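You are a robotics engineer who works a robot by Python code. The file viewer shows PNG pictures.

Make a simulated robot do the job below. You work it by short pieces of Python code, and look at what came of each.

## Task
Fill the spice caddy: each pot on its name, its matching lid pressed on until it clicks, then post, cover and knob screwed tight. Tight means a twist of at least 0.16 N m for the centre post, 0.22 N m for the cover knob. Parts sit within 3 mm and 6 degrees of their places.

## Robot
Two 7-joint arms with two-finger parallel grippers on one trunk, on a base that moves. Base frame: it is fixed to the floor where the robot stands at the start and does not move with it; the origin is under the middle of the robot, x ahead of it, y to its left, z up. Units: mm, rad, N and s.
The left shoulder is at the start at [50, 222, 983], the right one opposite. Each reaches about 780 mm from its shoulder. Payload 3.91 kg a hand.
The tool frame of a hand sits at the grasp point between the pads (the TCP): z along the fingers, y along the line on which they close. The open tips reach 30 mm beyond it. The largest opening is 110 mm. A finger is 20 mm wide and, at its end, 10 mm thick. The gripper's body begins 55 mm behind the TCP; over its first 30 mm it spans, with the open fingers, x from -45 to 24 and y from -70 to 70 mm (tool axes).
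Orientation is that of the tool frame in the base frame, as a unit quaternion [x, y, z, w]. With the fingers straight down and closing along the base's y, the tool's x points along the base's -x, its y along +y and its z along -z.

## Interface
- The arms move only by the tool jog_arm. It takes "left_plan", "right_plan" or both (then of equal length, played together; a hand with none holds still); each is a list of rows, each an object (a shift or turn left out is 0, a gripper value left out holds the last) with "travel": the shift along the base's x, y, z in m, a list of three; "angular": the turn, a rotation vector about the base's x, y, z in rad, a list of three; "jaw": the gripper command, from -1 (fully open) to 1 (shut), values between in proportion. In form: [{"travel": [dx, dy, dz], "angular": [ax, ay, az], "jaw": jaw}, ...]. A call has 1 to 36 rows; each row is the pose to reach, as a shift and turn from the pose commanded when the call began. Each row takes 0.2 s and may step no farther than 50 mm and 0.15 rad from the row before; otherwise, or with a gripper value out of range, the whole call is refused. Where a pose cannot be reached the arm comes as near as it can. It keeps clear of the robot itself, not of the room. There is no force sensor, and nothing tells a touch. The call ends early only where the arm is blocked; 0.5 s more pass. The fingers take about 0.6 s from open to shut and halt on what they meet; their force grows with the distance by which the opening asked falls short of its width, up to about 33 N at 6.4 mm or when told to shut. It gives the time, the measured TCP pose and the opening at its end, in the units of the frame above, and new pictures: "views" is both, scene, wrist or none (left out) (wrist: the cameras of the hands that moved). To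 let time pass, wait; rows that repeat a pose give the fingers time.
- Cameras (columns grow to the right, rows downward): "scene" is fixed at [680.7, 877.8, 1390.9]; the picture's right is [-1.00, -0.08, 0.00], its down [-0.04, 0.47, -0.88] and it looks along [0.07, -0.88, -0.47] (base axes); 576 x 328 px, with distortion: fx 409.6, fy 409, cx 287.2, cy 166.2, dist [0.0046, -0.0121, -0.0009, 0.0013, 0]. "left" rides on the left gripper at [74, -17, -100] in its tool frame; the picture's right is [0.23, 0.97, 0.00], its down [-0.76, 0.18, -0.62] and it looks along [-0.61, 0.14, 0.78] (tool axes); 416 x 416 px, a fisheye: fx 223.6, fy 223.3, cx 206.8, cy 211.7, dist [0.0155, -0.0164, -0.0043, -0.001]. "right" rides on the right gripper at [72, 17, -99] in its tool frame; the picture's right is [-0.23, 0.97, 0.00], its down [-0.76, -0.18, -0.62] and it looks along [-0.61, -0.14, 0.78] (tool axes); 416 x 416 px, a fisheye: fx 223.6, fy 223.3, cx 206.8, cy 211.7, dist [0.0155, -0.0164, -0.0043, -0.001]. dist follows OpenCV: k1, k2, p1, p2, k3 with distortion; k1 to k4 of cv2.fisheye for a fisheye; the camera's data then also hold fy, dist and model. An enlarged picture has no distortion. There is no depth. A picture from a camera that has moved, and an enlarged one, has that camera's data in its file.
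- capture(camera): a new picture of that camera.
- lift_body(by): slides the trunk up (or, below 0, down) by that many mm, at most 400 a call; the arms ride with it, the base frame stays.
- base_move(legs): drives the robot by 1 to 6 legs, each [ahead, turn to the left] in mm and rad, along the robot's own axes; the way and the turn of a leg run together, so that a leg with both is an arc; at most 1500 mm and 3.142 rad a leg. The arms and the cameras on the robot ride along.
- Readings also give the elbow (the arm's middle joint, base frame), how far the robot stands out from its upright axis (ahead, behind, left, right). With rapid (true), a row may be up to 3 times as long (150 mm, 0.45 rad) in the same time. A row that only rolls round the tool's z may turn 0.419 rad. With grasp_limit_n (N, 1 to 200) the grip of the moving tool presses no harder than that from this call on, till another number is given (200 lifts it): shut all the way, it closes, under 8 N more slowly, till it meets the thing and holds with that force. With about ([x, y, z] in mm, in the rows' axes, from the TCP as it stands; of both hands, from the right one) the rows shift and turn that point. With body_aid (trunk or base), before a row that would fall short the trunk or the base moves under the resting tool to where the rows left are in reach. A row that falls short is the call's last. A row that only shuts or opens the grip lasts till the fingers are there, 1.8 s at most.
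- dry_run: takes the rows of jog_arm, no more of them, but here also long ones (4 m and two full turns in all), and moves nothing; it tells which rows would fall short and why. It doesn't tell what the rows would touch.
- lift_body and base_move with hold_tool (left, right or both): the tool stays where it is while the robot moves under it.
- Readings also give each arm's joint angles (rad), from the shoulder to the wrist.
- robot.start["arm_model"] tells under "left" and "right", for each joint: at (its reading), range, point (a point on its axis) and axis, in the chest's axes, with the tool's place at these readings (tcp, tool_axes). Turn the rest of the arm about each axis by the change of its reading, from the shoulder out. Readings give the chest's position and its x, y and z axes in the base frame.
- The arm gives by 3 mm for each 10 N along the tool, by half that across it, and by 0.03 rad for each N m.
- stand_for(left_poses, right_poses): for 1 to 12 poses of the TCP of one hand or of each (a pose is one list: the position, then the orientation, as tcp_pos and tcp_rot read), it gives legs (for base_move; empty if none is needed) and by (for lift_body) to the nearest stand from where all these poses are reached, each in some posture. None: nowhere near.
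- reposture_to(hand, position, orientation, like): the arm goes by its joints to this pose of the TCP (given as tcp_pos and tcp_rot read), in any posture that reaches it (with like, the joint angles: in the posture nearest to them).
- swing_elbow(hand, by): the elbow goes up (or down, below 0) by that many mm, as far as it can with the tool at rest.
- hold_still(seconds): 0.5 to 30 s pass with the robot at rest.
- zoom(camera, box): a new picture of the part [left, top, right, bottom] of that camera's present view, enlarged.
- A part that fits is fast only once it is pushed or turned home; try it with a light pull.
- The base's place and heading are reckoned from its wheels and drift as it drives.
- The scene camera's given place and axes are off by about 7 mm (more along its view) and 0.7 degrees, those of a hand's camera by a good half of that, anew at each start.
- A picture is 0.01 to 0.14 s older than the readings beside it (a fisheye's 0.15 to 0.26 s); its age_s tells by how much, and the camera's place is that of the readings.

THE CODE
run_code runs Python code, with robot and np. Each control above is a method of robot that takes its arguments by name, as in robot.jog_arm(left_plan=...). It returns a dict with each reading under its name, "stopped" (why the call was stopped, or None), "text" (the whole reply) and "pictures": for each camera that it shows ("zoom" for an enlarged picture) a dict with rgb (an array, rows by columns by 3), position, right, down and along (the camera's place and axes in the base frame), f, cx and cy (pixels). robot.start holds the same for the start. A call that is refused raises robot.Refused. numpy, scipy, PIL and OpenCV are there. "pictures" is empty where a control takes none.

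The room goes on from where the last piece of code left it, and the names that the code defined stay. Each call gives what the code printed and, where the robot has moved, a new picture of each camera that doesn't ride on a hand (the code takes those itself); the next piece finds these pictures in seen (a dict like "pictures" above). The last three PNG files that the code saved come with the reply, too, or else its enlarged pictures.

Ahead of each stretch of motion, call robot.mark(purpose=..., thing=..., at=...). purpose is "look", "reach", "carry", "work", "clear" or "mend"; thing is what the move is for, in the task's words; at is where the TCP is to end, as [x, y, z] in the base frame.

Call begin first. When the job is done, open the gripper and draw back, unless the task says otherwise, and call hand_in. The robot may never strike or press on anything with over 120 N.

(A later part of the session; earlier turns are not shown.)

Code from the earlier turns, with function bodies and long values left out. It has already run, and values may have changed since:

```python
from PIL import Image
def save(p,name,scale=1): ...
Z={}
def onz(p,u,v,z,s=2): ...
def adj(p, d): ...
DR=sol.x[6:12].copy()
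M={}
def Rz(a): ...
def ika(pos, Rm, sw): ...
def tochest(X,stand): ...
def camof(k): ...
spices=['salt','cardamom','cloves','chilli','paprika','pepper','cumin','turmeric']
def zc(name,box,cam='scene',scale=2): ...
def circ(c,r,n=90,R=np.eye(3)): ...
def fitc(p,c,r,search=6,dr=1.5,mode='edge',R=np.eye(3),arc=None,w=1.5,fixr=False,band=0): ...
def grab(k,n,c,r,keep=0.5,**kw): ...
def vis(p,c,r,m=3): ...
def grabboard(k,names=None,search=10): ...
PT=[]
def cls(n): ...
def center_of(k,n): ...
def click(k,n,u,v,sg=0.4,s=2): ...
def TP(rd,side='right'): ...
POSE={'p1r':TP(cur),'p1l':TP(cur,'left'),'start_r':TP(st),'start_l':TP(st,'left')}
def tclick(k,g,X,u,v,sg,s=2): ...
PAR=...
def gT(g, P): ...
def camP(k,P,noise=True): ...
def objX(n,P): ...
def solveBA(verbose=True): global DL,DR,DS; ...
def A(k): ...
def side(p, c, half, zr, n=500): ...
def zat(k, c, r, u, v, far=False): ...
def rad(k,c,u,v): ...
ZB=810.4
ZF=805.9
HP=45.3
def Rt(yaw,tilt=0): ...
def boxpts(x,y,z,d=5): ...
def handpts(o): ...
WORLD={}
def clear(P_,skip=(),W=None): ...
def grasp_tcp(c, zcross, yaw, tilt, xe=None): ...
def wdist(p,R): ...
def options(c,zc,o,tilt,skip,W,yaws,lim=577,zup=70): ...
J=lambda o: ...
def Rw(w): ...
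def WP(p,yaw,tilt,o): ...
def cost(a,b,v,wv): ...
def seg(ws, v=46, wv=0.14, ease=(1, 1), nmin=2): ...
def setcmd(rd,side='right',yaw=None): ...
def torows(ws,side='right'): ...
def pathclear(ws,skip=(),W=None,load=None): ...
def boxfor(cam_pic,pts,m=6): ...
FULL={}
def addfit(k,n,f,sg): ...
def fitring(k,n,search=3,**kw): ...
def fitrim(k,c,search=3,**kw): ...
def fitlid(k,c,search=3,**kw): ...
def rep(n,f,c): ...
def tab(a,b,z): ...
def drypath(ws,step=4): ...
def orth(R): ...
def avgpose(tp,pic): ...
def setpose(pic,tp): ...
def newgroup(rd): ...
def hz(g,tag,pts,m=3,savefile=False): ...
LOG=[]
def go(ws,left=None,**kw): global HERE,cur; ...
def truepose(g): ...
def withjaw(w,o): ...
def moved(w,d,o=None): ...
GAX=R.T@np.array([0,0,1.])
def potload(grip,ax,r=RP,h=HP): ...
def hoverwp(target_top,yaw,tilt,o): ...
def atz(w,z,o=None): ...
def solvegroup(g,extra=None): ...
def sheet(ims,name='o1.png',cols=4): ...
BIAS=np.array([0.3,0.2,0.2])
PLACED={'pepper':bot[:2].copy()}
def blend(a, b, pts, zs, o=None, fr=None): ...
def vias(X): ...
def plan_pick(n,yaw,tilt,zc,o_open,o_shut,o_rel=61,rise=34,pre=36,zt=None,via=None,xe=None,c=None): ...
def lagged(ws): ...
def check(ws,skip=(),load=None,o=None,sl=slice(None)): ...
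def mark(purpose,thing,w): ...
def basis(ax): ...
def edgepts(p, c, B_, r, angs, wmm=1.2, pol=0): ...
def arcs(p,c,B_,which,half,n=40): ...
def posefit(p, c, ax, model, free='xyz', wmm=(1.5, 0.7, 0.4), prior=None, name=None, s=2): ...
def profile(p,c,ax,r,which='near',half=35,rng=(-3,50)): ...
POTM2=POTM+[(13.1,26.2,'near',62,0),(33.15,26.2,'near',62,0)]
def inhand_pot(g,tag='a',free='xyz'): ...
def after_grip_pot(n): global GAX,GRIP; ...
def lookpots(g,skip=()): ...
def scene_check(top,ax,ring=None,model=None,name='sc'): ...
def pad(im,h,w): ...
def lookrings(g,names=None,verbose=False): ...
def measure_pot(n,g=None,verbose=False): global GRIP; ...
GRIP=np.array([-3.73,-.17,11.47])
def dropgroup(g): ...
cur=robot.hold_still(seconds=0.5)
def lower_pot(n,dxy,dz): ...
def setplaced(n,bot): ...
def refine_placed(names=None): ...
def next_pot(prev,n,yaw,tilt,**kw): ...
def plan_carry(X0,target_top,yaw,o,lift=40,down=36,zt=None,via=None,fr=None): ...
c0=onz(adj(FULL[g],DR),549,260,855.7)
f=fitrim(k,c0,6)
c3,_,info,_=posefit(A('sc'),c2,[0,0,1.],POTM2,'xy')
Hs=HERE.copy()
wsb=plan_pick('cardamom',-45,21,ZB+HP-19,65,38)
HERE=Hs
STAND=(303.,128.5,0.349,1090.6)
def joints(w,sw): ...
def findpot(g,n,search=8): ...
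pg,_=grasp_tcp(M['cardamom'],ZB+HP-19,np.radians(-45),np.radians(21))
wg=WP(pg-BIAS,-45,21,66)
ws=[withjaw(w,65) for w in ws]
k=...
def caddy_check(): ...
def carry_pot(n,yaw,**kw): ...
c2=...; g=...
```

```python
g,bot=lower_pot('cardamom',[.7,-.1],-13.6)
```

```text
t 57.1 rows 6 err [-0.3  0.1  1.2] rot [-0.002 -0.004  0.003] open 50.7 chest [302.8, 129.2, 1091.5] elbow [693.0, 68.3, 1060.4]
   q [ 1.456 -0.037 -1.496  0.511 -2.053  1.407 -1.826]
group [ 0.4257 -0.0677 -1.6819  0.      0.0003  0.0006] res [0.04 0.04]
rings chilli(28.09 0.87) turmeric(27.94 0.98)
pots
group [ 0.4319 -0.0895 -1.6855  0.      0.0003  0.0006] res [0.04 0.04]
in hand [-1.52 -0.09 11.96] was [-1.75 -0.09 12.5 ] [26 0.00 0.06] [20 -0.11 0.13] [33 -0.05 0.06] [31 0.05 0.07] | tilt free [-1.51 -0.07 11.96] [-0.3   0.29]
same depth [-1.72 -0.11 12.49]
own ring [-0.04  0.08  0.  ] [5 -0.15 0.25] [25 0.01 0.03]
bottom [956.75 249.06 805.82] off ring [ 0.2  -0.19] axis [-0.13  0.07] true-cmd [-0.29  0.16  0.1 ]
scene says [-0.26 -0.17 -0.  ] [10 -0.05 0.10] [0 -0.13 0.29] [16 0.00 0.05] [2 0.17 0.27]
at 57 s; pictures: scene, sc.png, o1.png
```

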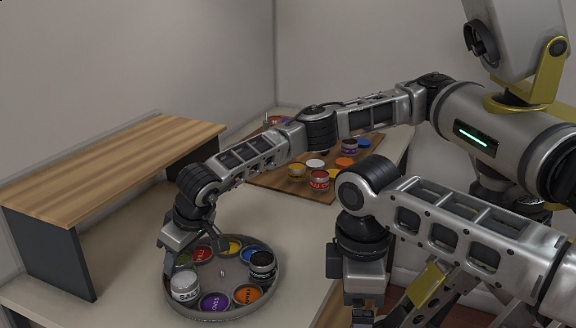

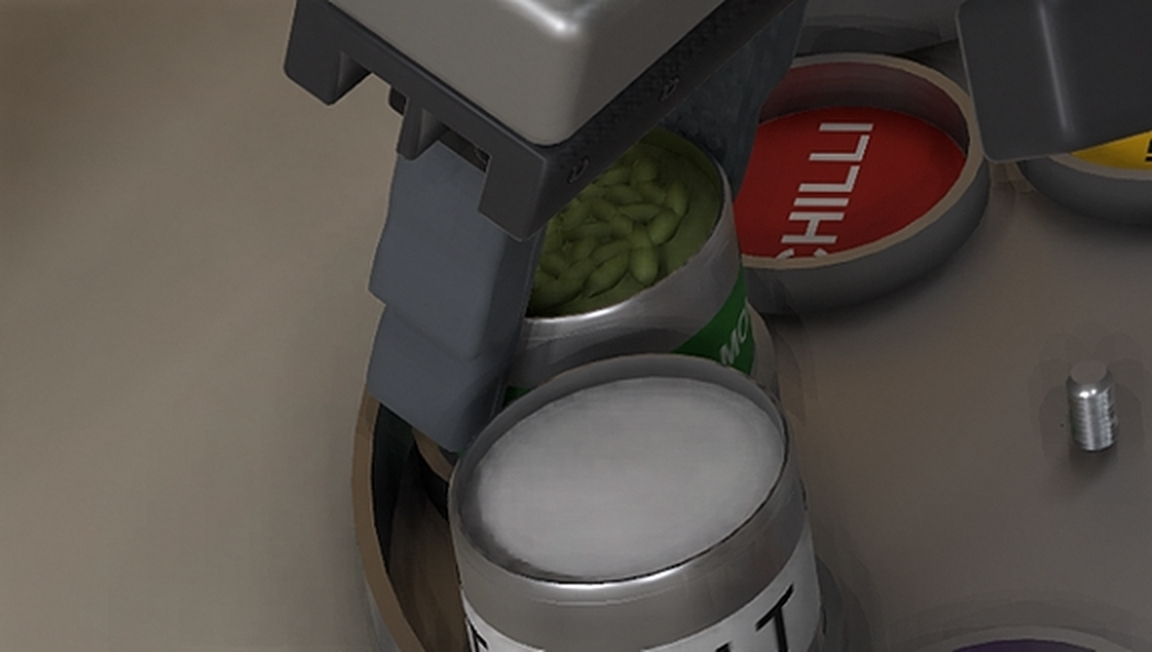

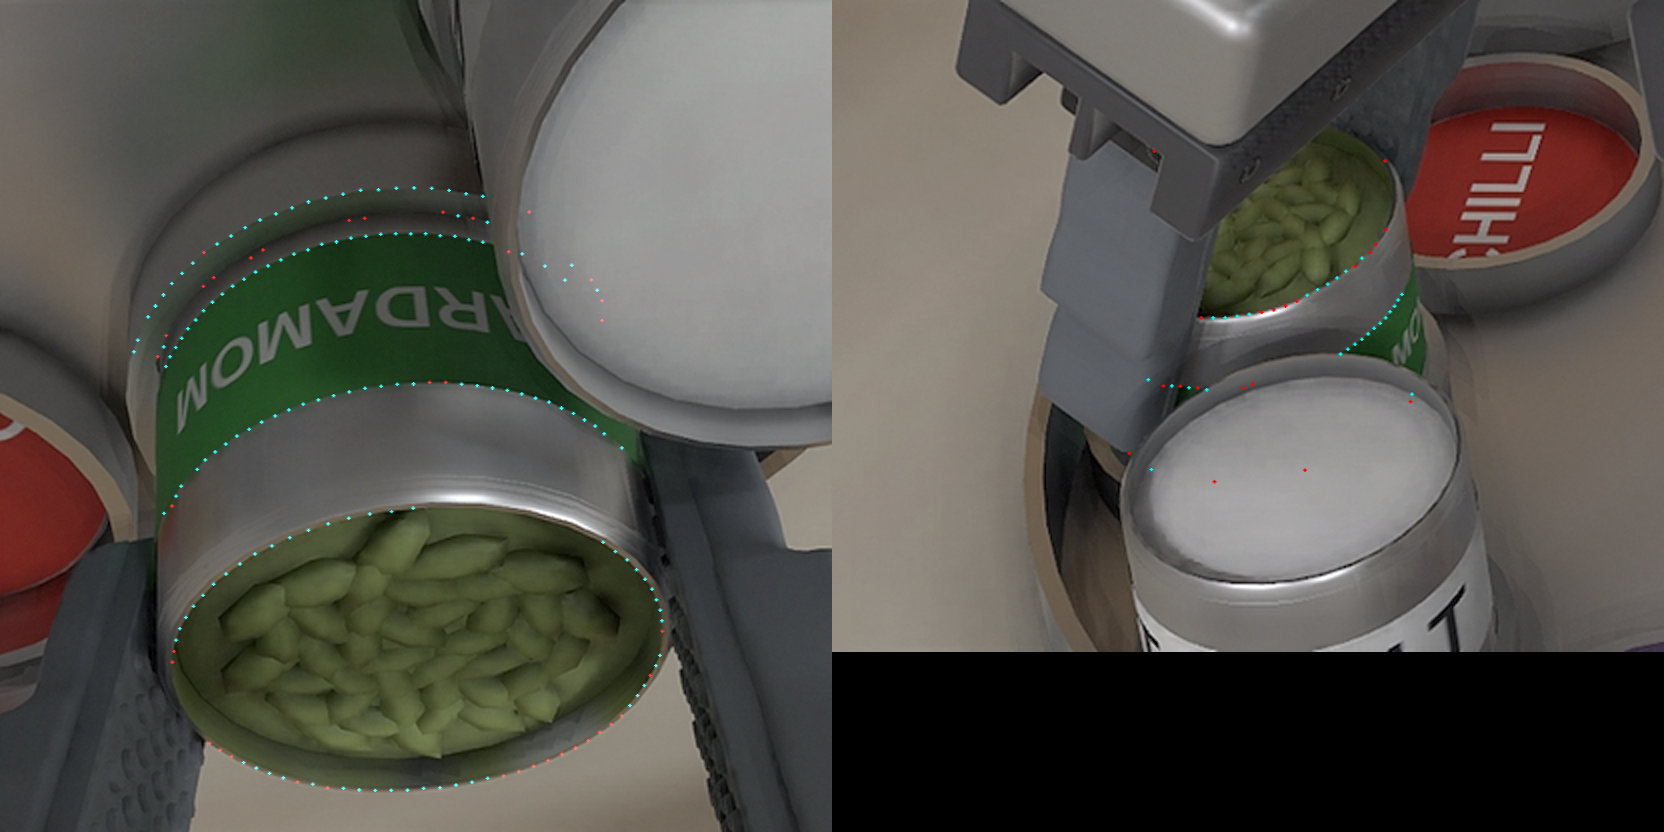

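```python
def plan_hover(wg,X,o_rel,o_open,rise=38,pre=40,zt=None,via=None,fr=None):
    a=withjaw(HERE,o_rel);a1=moved(a,[0,0,rise]);b1=moved(wg,[0,0,pre]);zt=zt or max(a1[2],b1[2],900)+22
    v=vias(X) if via is None else via
    ws=seg([a1,*blend(a1,b1,v,[zt]*len(v),None,fr),b1]);last=ws[-1]
    ws=ws[:-1]+[ws[-2]*.12+last*.88,last,last,last] if len(ws)>1 else ws+[last,last]
    return [a,moved(a,[0,0,14]),a1]+[withjaw(w,o_open) for w in ws]
def next_pot(prev,n,yaw,tilt,o_rel=60,o_open=66,**kw):
    p,_=grasp_tcp(M[n],ZB+HP-19,np.radians(yaw),np.radians(tilt));wg=WP(p-BIAS,yaw,tilt,o_open)
    ws=plan_hover(wg,M[n],o_rel,o_open,**kw)
    if not check(ws+[moved(wg,[0,0,18]),wg]): return None
    mark('clear',prev+' pot',ws[2]);go(ws[:1]);mark('reach',n+' pot',wg);go(ws[1:]);return grip_pot(n)
def grip_pot(n):
    g=newgroup(cur);c2,k,im=findpot(g,n)
    if im is not None: Image.fromarray(im).save('o1.png')
    if c2 is None or np.linalg.norm(c2-M[n])>5: print('NOT WHERE EXPECTED');save(FULL[g],'full.png',2);return None
    p,R=POSE[g];want,_=grasp_tcp(c2,c2[2]-19,HERE[3],HERE[4]);d=want-p;wg=moved(HERE,d);print('descend',d)
    go([moved(wg,[0,0,-d[2]*.72]),moved(wg,[0,0,-d[2]*.35]),moved(wg,[0,0,3]),wg])
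    if cur['right_tcp_pos'][2]-HERE[2]>4: print('BLOCKED');return None
    M[n]=np.r_[c2[:2],M[n][2]];go([withjaw(HERE,38)]);g=after_grip_pot(n)
    return g if abs(cur['right_opening']-50.8)<1 else None
setplaced('cardamom',bot)
print(options(M['Scloves'],ZF+HP-19,60,8,(),WORLD,range(-10,36,5),lim=585))
g=next_pot('cardamom','cloves',-80,8,o_rel=59)
refine_placed(['salt','cardamom']);
```

```text
[(-10, 575, np.float64(5.0), 'caddy'), (-5, 573, np.float64(5.0), 'caddy'), (0, 571, np.float64(5.0), 'caddy'), (5, 570, np.float64(5.0), 'caddy'), (10, 568, np.float64(5.0), 'caddy'), (15, 567, np.float64(5.0), 'caddy'), (20, 566, np.float64(5.0), 'caddy'), (25, 565, np.float64(5.0), 'caddy'), (30, 564, np.float64(5.0), 'caddy'), (35, 564, np.float64(2.4), 'salt')]
rows 26 clear (3.4, 'cardamom', 0) reach 289..577
every row is in reach
t 57.7 rows 1 err [-0.5  0.7 -0.7] rot [-0.    -0.002  0.008] open 58.6 chest [302.8, 129.2, 1091.5] elbow [693.0, 68.3, 1060.4]
   q [ 1.454 -0.037 -1.497  0.511 -2.053  1.407 -1.826]
t 62.5 rows 23 err [ 0.4 -0.2 -0.8] rot [-0.001 -0.003  0.   ] open 65.4 chest [303.9, 128.9, 1093.5] elbow [295.8, -330.3, 1116.9]
   q [ 1.463  2.438 -1.545  2.244 -1.676  1.478 -1.58 ]
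cloves seen [ 589.1  -336.57  856.05] d [ 0.62 -1.24  0.31] [39 0.06 0.06] [40 0.02 0.04] [38 -0.00 0.05] [32 -0.08 0.08]
descend [  0.54  -0.13 -38.84]
t 63.6 rows 4 err [-0.6  1.  -2.7] rot [ 0.001 -0.002 -0.001] open 65.4 chest [303.1, 128.5, 1090.6] elbow [300.9, -334.4, 1111.6]
   q [ 1.466  2.417 -1.691  2.238 -1.77   1.372 -1.548]
t 64.2 rows 1 err [-0.6  1.  -2.6] rot [-0.001 -0.001 -0.001] open 50.7 chest [303.0, 128.6, 1090.6] elbow [300.9, -334.4, 1111.6]
   q [ 1.466  2.417 -1.691  2.238 -1.77   1.372 -1.548]
in hand [-2.01 -0.18 10.28] was [-1.44 -0.04  9.49] [32 0.10 0.10] [40 0.01 0.02] [35 0.04 0.05] [35 -0.07 0.07] | tilt free [-2.02 -0.16 10.23] [ 0.13 -0.23]
salt scene [929.41 305.36 851.4 ] [-0.23 -0.45 -0.  ] off ring [ 0.34 -1.04] [8 -0.04 0.06] [4 0.19 0.19] [40 -0.01 0.04] [39 0.02 0.04]
cardamom scene [956.29 249.31 851.4 ] [-0.47  0.25 -0.  ] off ring [-0.26  0.06] [23 0.05 0.11] [22 0.13 0.13] [24 -0.01 0.05] [1 -0.19 0.19]
at 64 s; pictures: scene, o1.png, sc.png, o2.png
```

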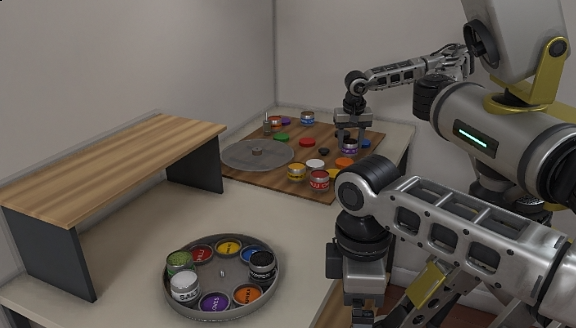

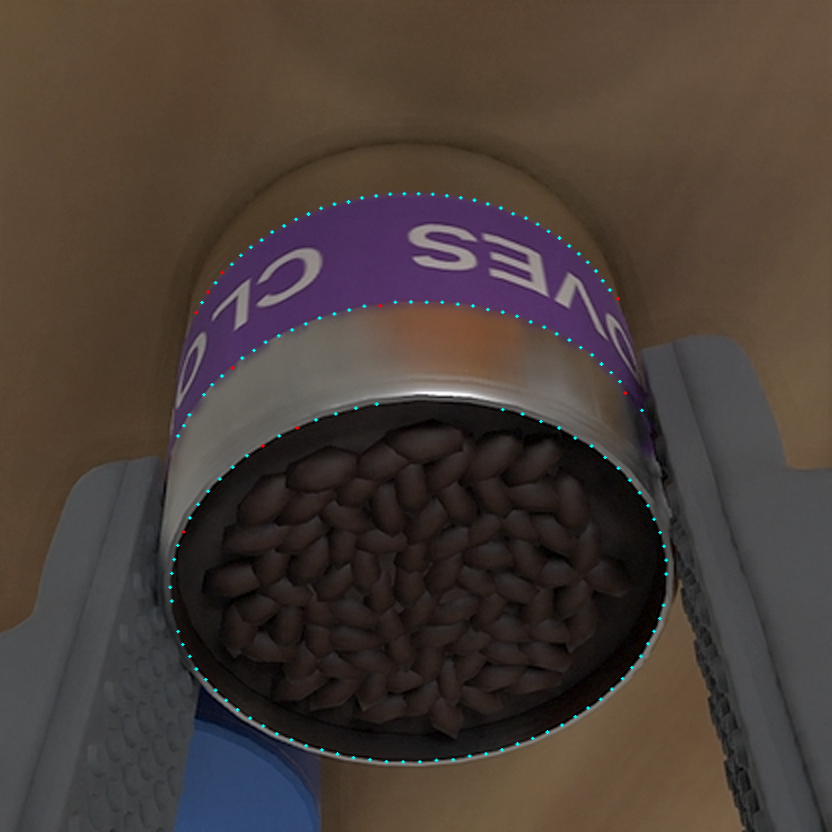

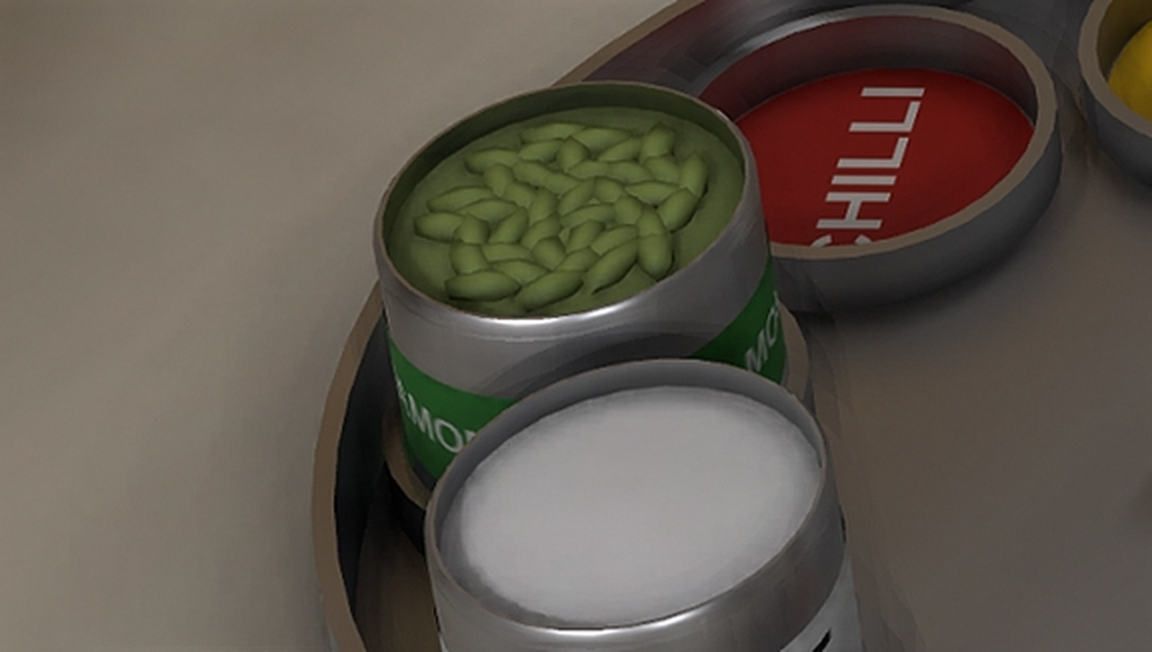

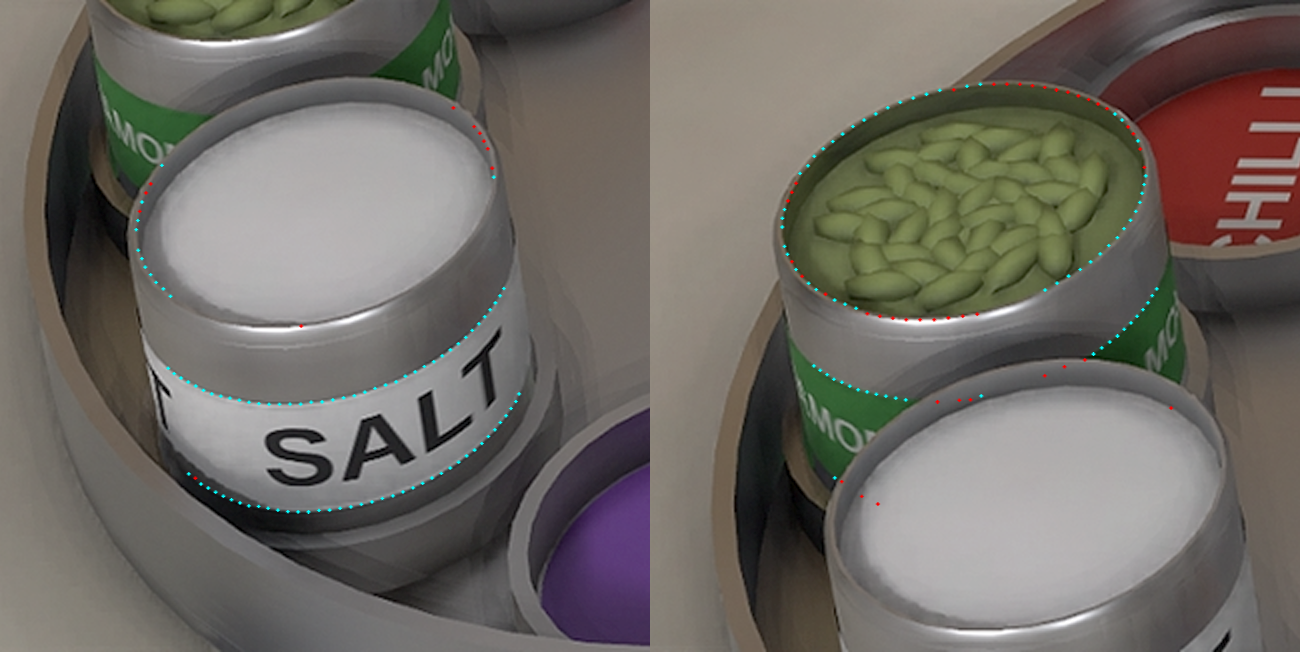

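```python
M['salt@'][:2]=[929.45,305.5];M['cardamom@'][:2]=[956.4,249.25]
g,bot,c2=carry_pot('cloves',10)
```

```text
rows 27 clear (12.5, 'salt', 46) reach 290..567
every row is in reach
caddy wall [-0.08 -0.02] inl 0.87 | cloves [ 0.02 -0.02] chilli [-0.01 -0.03] paprika [ 0.01 -0.05] turmeric [ 0.05 -0.06] 
t 69.7 rows 27 err [ 0.3 -1.3 -0.7] rot [ 0.002 -0.001  0.   ] open 50.5 chest [302.3, 127.7, 1088.5] elbow [689.2, 75.6, 1062.0]
   q [ 1.475 -0.066 -1.443  0.682 -1.845  1.492 -2.224]
group [-0.152  -0.9603  0.078   0.0001  0.0006 -0.0014] res [0.01 0.03 0.05 0.03]
rings chilli(28.05 1.00) paprika(27.95 0.97) cumin(28.01 0.64) turmeric(28.03 0.99)
pots
group [-0.1624 -0.9663  0.074   0.0001  0.0005 -0.0014] res [0.01 0.02 0.05 0.04]
in hand [-2.08 -0.15 10.35] was [-2.01 -0.18 10.28] [39 0.05 0.05] [39 0.02 0.03] [36 -0.01 0.05] [38 -0.05 0.05] | tilt free [-2.09 -0.13 10.32] [0.16 0.14]
same depth [-2.05 -0.14 10.28]
own ring [-0.1   0.01 -0.  ] [30 -0.08 0.08] [18 0.12 0.16]
bottom [869.69 325.13 818.17] off ring [ 0.44 -2.25] axis [-0.   -0.04] true-cmd [ 0.71 -2.14 -1.13]
scene says [-0.29 -0.63 -0.  ] [22 0.08 0.10] [11 0.14 0.14] [24 -0.02 0.03] [39 0.00 0.04]
at 70 s; pictures: scene, cd.png, sc.png, o1.png
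```

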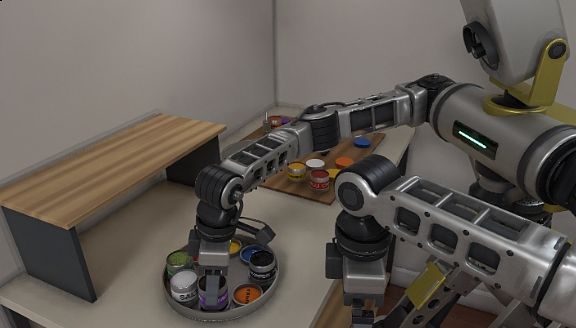

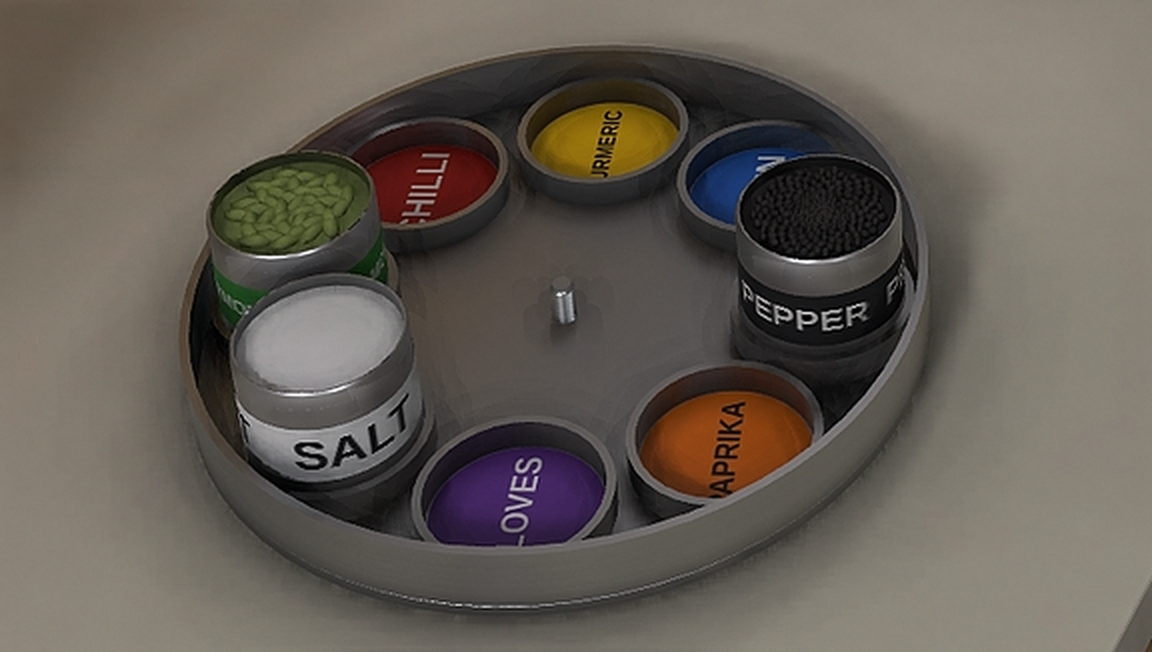

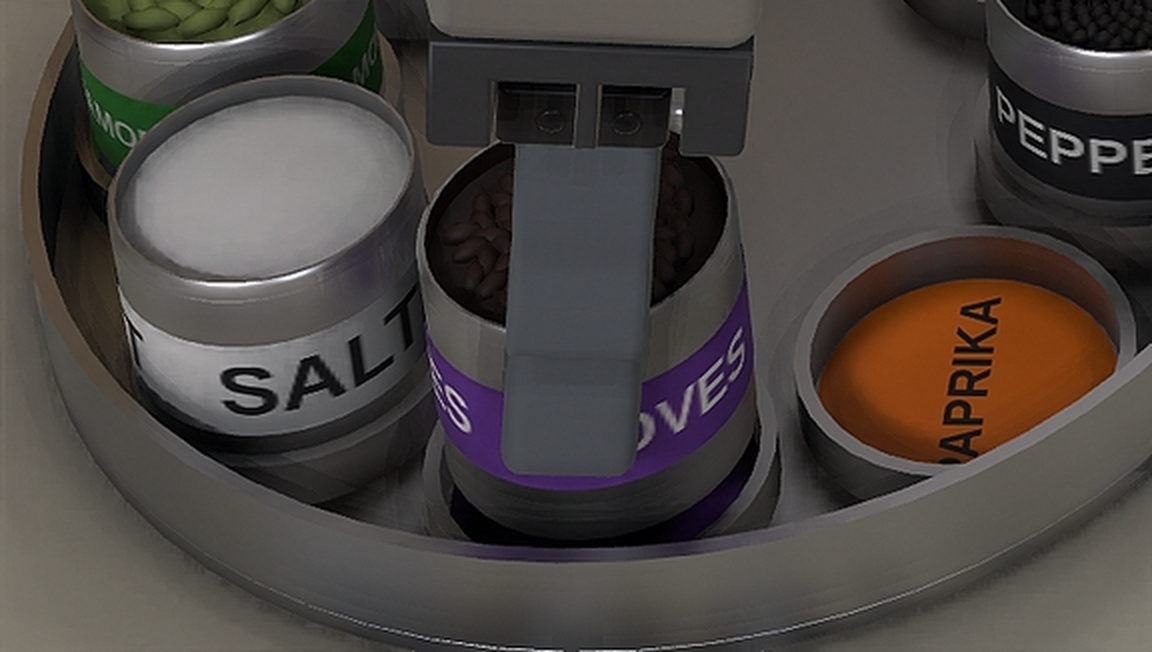

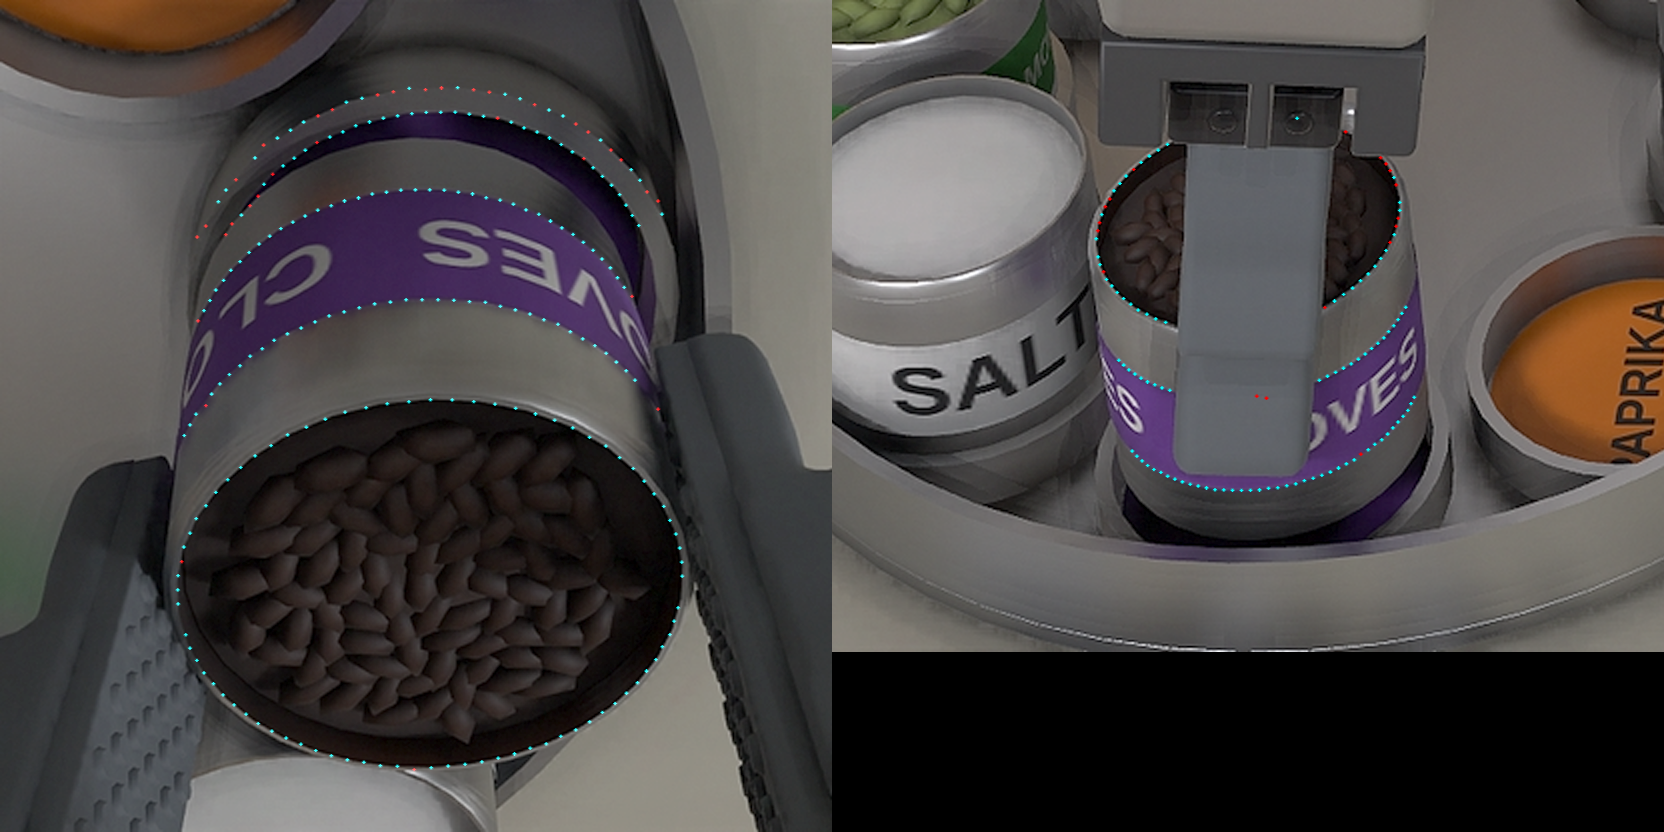

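```python
def nudge(d):
    w=moved(HERE,d);go([w,w,w])
nudge([-.35,2.6,-.8]);g,bot,c2=measure_pot('cloves')
off=(bot-M['Scloves'])[:2]
if np.linalg.norm(off)<1.0: g,bot=lower_pot('cloves',-off+[0,.2],ZF-bot[2]-.2)
```

```text
t 70.6 rows 3 err [-0.5 -1.1 -1.4] rot [ 0.002 -0.001  0.   ] open 50.5 chest [302.3, 127.7, 1088.5] elbow [683.3, 78.4, 1061.7]
   q [ 1.477 -0.084 -1.445  0.656 -1.845  1.487 -2.232]
group [ 0.5731 -1.0862  0.3877 -0.0003  0.0004 -0.    ] res [0.01 0.01 0.08 0.01]
rings chilli(28.08 1.00) paprika(27.97 0.97) cumin(27.98 0.66) turmeric(28.04 1.00)
pots
group [ 0.5865 -1.0998  0.3874 -0.0002  0.0004 -0.    ] res [0.01 0.01 0.07 0.02]
in hand [-2.02 -0.13 10.22] was [-2.01 -0.18 10.28] [39 0.06 0.06] [39 0.01 0.03] [35 -0.01 0.03] [36 -0.03 0.05] | tilt free [-2.04 -0.12 10.22] [0.12 0.03]
same depth [-2.05 -0.14 10.28]
own ring [-0.23 -0.1   0.  ] [37 -0.06 0.06] [14 0.16 0.16]
bottom [869.65 328.06 817.8 ] off ring [0.41 0.68] axis [-0.01  0.  ] true-cmd [ 1.02 -1.77 -0.71]
scene says [-0.23 -0.71 -0.  ] [22 0.06 0.10] [11 0.14 0.17] [24 0.01 0.04] [40 0.01 0.04]
t 71.9 rows 6 err [1.3 0.1 0.1] rot [-0.    -0.001  0.002] open 50.5 chest [302.1, 127.4, 1088.5] elbow [684.0, 80.6, 1056.1]
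   q [ 1.456 -0.091 -1.454  0.644 -1.852  1.468 -2.234]
group [-0.121  -1.1193 -0.7717  0.0005  0.0006 -0.0018] res [0.02 0.03 0.01 0.02]
rings chilli(28.05 1.00) paprika(27.98 0.96) cumin(28.00 0.67) turmeric(28.00 1.00)
pots
group [-0.1122 -1.1292 -0.7691  0.0005  0.0007 -0.0019] res [0.02 0.03 0.04 0.03]
in hand [-2.09 -0.17 10.39] was [-2.01 -0.18 10.28] [37 0.04 0.04] [40 0.01 0.04] [37 -0.03 0.06] [36 -0.02 0.06] | tilt free [-2.1  -0.14 10.38] [0.11 0.2 ]
same depth [-2.03 -0.16 10.28]
own ring [ 0.   -0.06  0.  ] [9 -0.01 0.22] [31 -0.01 0.06]
bottom [868.95 328.13 805.8 ] off ring [-0.29  0.75] axis [-0.01  0.06] true-cmd [ 0.75 -1.14 -0.6 ]
scene says [-0.26 -0.52  0.  ] [20 0.07 0.09] [10 0.14 0.17] [24 -0.02 0.03] [16 0.01 0.10]
at 72 s; pictures: scene, sc.png, o1.png
```

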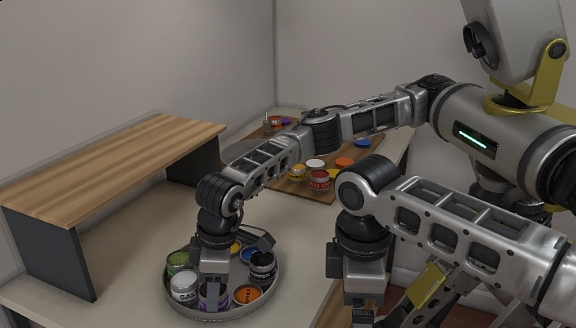

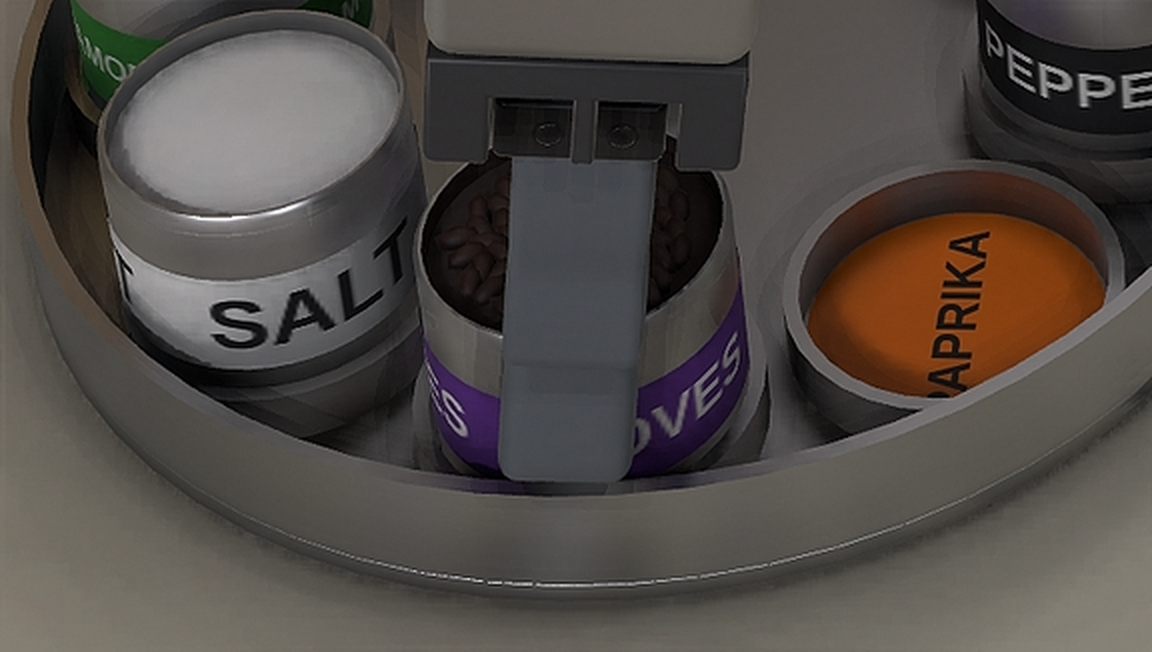

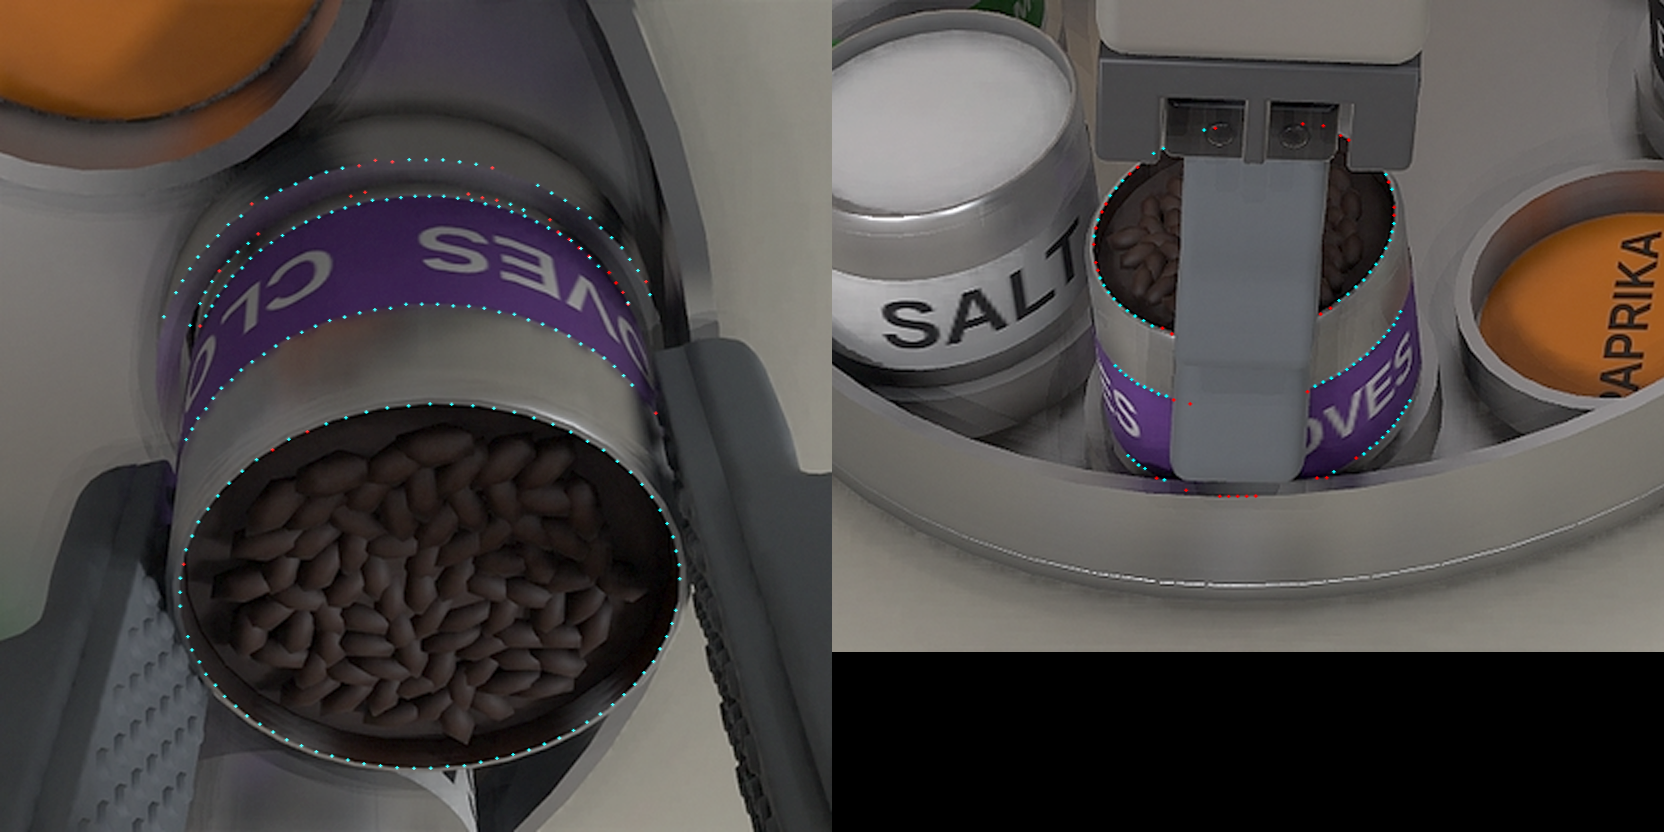

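```python
setplaced('cloves',bot)
for tl in(17,18,19):print(tl,options(M['paprika'],ZB+HP-19,64,tl,('paprika',),WORLD,range(-85,-55,4),lim=585))
p,_=grasp_tcp(M['paprika'],ZB+HP-19,np.radians(-73),np.radians(19));wg=WP(p-BIAS,-73,19,64)
VP=[tab(745,250,0),np.array([790,-330.,0]),np.array([815,-490.,0])]
ws=plan_hover(wg,M['paprika'],60,64,via=VP,zt=940);check(ws+[moved(wg,[0,0,18]),wg],skip=('paprika','cloves','caddy'))
```

```text
17 [(-85, 585, np.float64(15.2), 'pin'), (-81, 582, np.float64(13.4), 'post'), (-77, 580, np.float64(11.2), 'post'), (-73, 578, np.float64(9.0), 'post'), (-69, 576, np.float64(6.7), 'post'), (-65, 574, np.float64(4.6), 'post'), (-61, 573, np.float64(1.6), 'post'), (-57, 572, np.float64(-1.3), 'post')]
18 [(-85, 582, np.float64(14.1), 'pin'), (-81, 579, np.float64(12.8), 'pin'), (-77, 577, np.float64(10.8), 'post'), (-73, 575, np.float64(8.6), 'post'), (-69, 573, np.float64(6.3), 'post'), (-65, 571, np.float64(4.1), 'pin'), (-61, 570, np.float64(1.0), 'pin'), (-57, 569, np.float64(-1.5), 'post')]
19 [(-85, 580, np.float64(13.1), 'pin'), (-81, 577, np.float64(11.8), 'pin'), (-77, 574, np.float64(10.4), 'pin'), (-73, 572, np.float64(8.2), 'post'), (-69, 570, np.float64(5.9), 'post'), (-65, 568, np.float64(3.3), 'pin'), (-61, 566, np.float64(0.2), 'pin'), (-57, 565, np.float64(-1.7), 'post')]
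rows 30 clear (8.9, 'pin', 60) reach 324..572
every row is in reach
at 72 s; pictures: scene
```

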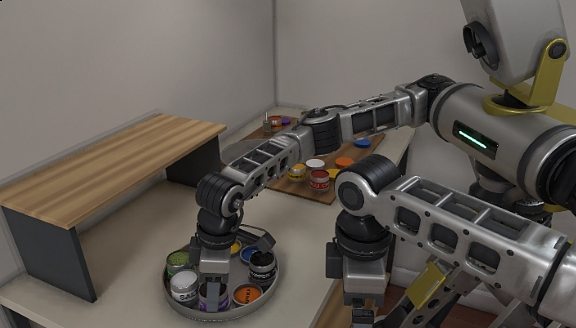

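```python
g=next_pot('cloves','paprika',-77,19,o_rel=60,o_open=64,via=VP,zt=940)
zc('sc',[245,80,325,140])
```

```text
rows 30 clear (2.5, 'cloves', 0) reach 325..574
every row is in reach
t 72.5 rows 1 err [ 0.4  0.6 -2.4] rot [-0.    -0.001  0.002] open 59.6 chest [302.3, 127.7, 1088.4] elbow [686.0, 78.0, 1057.6]
   q [ 1.456 -0.094 -1.456  0.637 -1.852  1.464 -2.238]
t 78.1 rows 27 err [-0.5 -0.3 -1.6] rot [ 0.003 -0.001  0.003] open 63.2 chest [302.9, 128.9, 1092.5] elbow [590.5, -310.7, 1081.6]
   q [ 1.29   1.391 -1.178  0.569 -1.944  1.374 -2.265]
paprika seen [ 852.59 -530.09  855.06] d [ 0.85 -0.85 -0.68] [30 0.05 0.05] [40 0.01 0.02] [40 -0.01 0.04] [31 -0.03 0.04]
descend [  1.39  -0.85 -39.32]
t 79.1 rows 4 err [ 0.1  0.7 -1.5] rot [ 0.003 -0.001  0.003] open 63.2 chest [302.9, 128.8, 1092.6] elbow [594.6, -304.3, 1067.3]
   q [ 1.173  1.351 -1.19   0.506 -1.855  1.272 -2.265]
t 79.7 rows 1 err [ 0.   0.6 -1.2] rot [ 0.003 -0.001  0.003] open 50.3 chest [302.8, 128.9, 1092.6] elbow [597.4, -306.3, 1065.7]
   q [ 1.173  1.351 -1.19   0.508 -1.855  1.272 -2.265]
in hand [-3.22 -0.11 12.28] was [-3.02 -0.02 11.98] [27 0.07 0.09] [39 -0.00 0.04] [29 -0.00 0.04] [31 -0.03 0.06] | tilt free [-3.25 -0.08 12.31] [ 0.32 -0.07]
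at 80 s; pictures: scene, o1.png, sc.png
```

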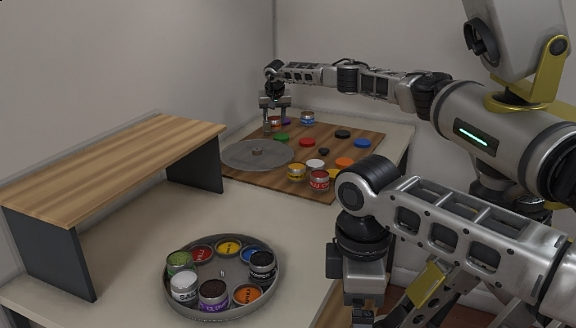

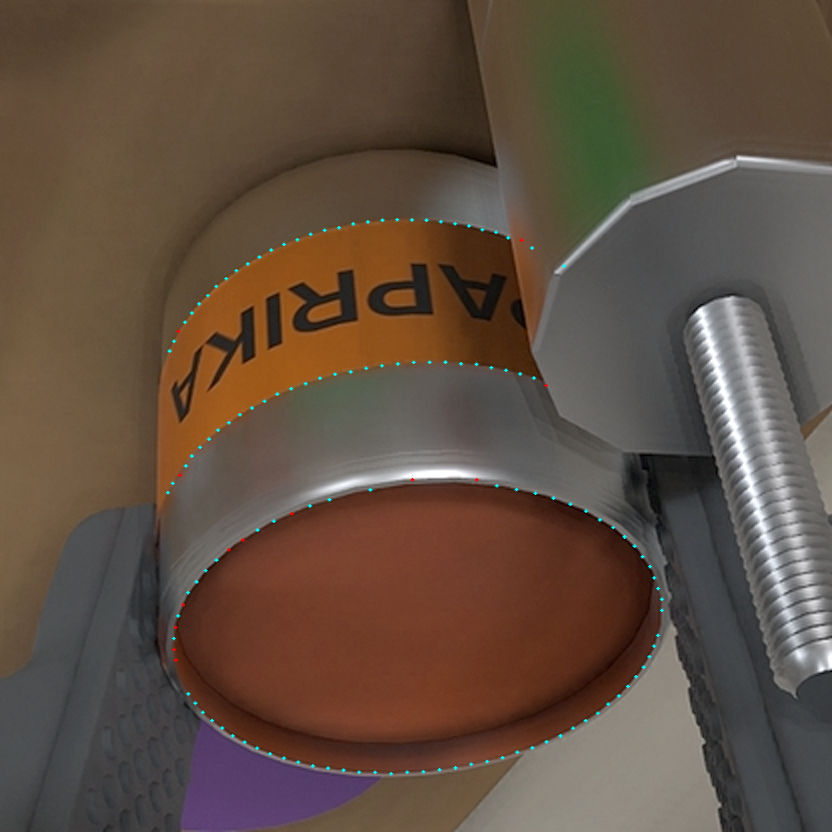

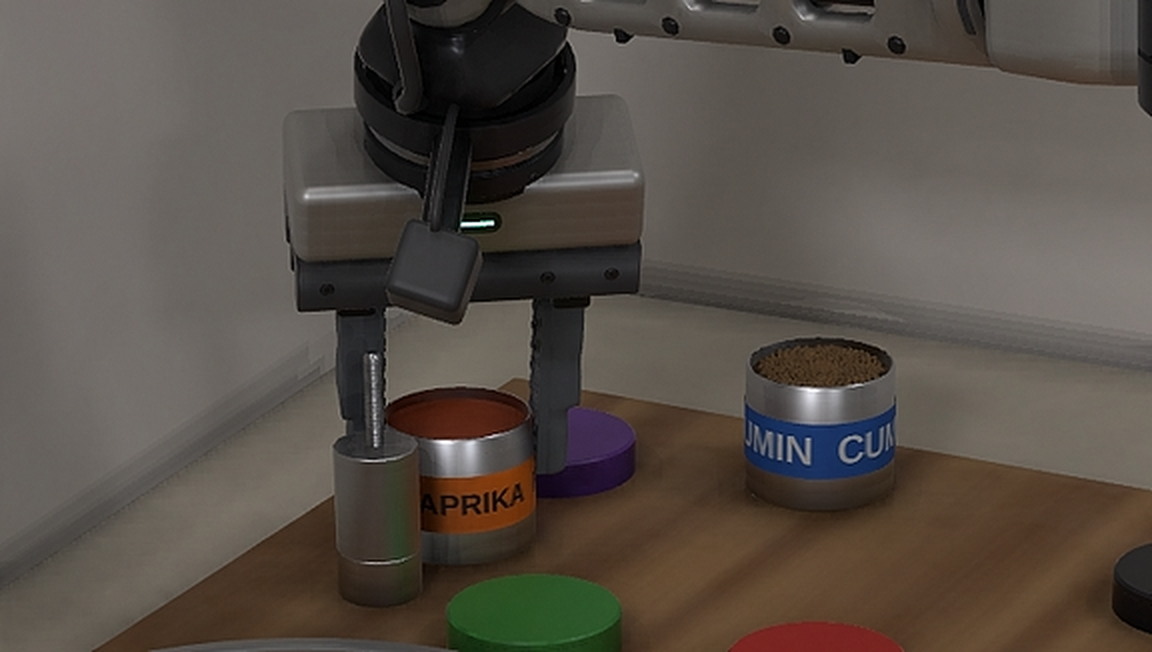

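```python
kpost=hz(g,'post',np.vstack([circ(np.r_[M['post'][:2],z],18) for z in(810,862,896)]));GPOST=g
ws=plan_carry(M['paprika'],np.r_[M['Spaprika'][:2],819.5+HP],46,38,lift=70,down=46,via=[np.array([805,-500.,0]),np.array([785,-330.,0]),tab(740,250,0)])
check(ws,skip=('caddy',),load=potload(GRIP,GAX),o=51)
check(ws,skip=('caddy','pepper','cloves'),load=potload(GRIP,GAX),o=51,sl=slice(5,None))
save(Z[kpost],'o2.png',2)
```

```text
rows 29 clear (12.0, 'cloves', 50) reach 296..575
every row is in reach
rows 29 clear (15.7, 'post', 0) reach 296..575
every row is in reach
at 80 s; pictures: scene, o2.png
```

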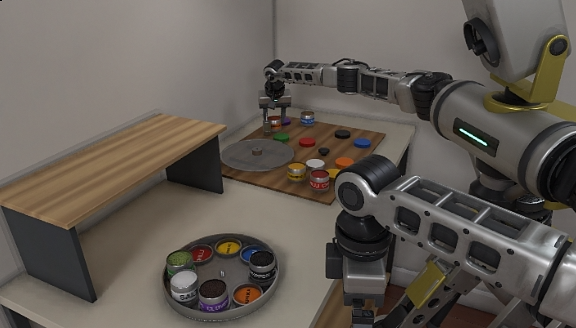

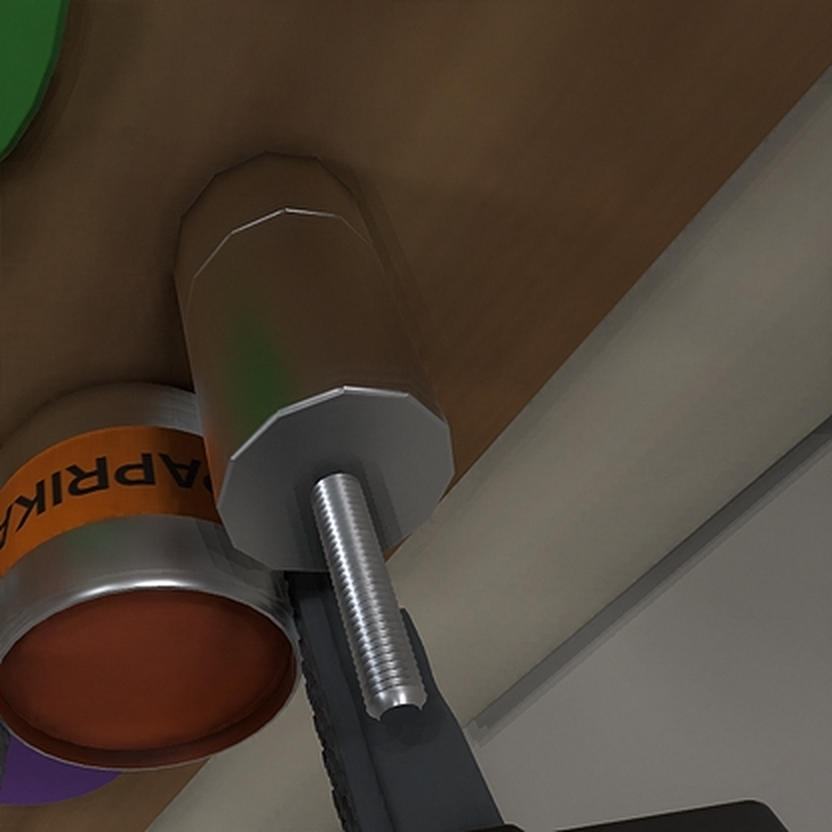

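```python
def q2s(ws): return np.round([ (lambda q:q[1] if q is not None else np.nan)(joints(w,np.radians(90))) for w in ws],2)
def plan_carry(X0,target_top,yaw,o,lift=40,down=36,zt=None,via=None,fr=None):
    wh=hoverwp(target_top,yaw,np.degrees(HERE[4]),o);a=withjaw(HERE,o);a1=moved(a,[0,0,lift]);b1=moved(wh,[0,0,down]);zt=zt or max(a1[2],b1[2])+14
    v=vias(X0)[::-1] if via is None else via;zs=list(zt) if np.ndim(zt) else [zt]*len(v)
    up_=[moved(a,[0,0,6]),moved(a,[0,0,lift*.45]),a1] if lift<75 else [moved(a,[0,0,6]),moved(a,[0,0,lift*.3]),moved(a,[0,0,lift*.68]),a1]
    return up_+seg([a1,*blend(a1,b1,v,zs,o,fr),b1])+[moved(wh,[0,0,down*.45]),moved(wh,[0,0,3]),wh,wh,wh]
kw=dict(lift=100,via=[np.array([838,-380.,0]),tab(755,230,0)],zt=[972,945])
ws=plan_carry(M['paprika'],np.r_[M['Spaprika'][:2],819.5+HP],46,38,down=46,**kw);print(q2s(ws))
g,bot,c2=carry_pot('paprika',46,**kw)
```

```text
[1.37 1.39 1.38 1.35 1.42 1.47 1.69 1.72 1.73 1.74 1.72 1.69 1.65 1.49 1.41 1.29 1.15 1.02 0.88 0.75 0.61 0.48 0.38 0.32 0.32 0.32 0.32 0.32 0.32]
rows 29 clear (12.0, 'cloves', 50) reach 303..577
every row is in reach
caddy wall [-0.09 -0.02] inl 0.81 | chilli [-0.01 -0.02] paprika [ 0.   -0.03] turmeric [ 0.04 -0.03] 
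t 85.6 rows 29 err [-0.1 -0.1 -0.5] rot [ 0.002 -0.006 -0.003] open 50.3 chest [302.7, 129.2, 1093.4] elbow [717.6, -35.0, 1039.0]
   q [ 1.367  0.311 -1.421  1.463 -1.986  1.374 -2.452]
group [-0.1834 -1.1072 -0.312   0.0001  0.0008  0.0007] res [0.04 0.04 0.05]
rings chilli(28.01 0.97) cumin(28.01 0.93) turmeric(27.97 1.00)
pots pepper[37, 37]
group [-0.0209 -1.4368 -0.9374  0.0002 -0.0017  0.0024] res [0.05 0.07 0.06 0.19]
in hand [-3.31 -0.07 12.15] was [-3.22 -0.11 12.28] [34 0.04 0.06] [38 -0.00 0.04] [38 -0.03 0.05] [36 0.01 0.04] | tilt free [-3.34 -0.05 12.17] [-0.63  0.04]
same depth [-3.4  -0.08 12.34]
own ring [-0.29 -0.69 -0.  ] [26 -0.06 0.06] [13 0.16 0.16]
bottom [812.85 299.13 817.88] off ring [ 0.76 -0.78] axis [-0.56 -0.1 ] true-cmd [ 0.43 -0.83 -1.47]
scene says [-0.27 -1.17 -0.  ] [8 -0.18 0.18] [19 0.08 0.10] [24 -0.02 0.04] [37 0.06 0.06]
at 86 s; pictures: scene, cd.png, sc.png, o1.png
```

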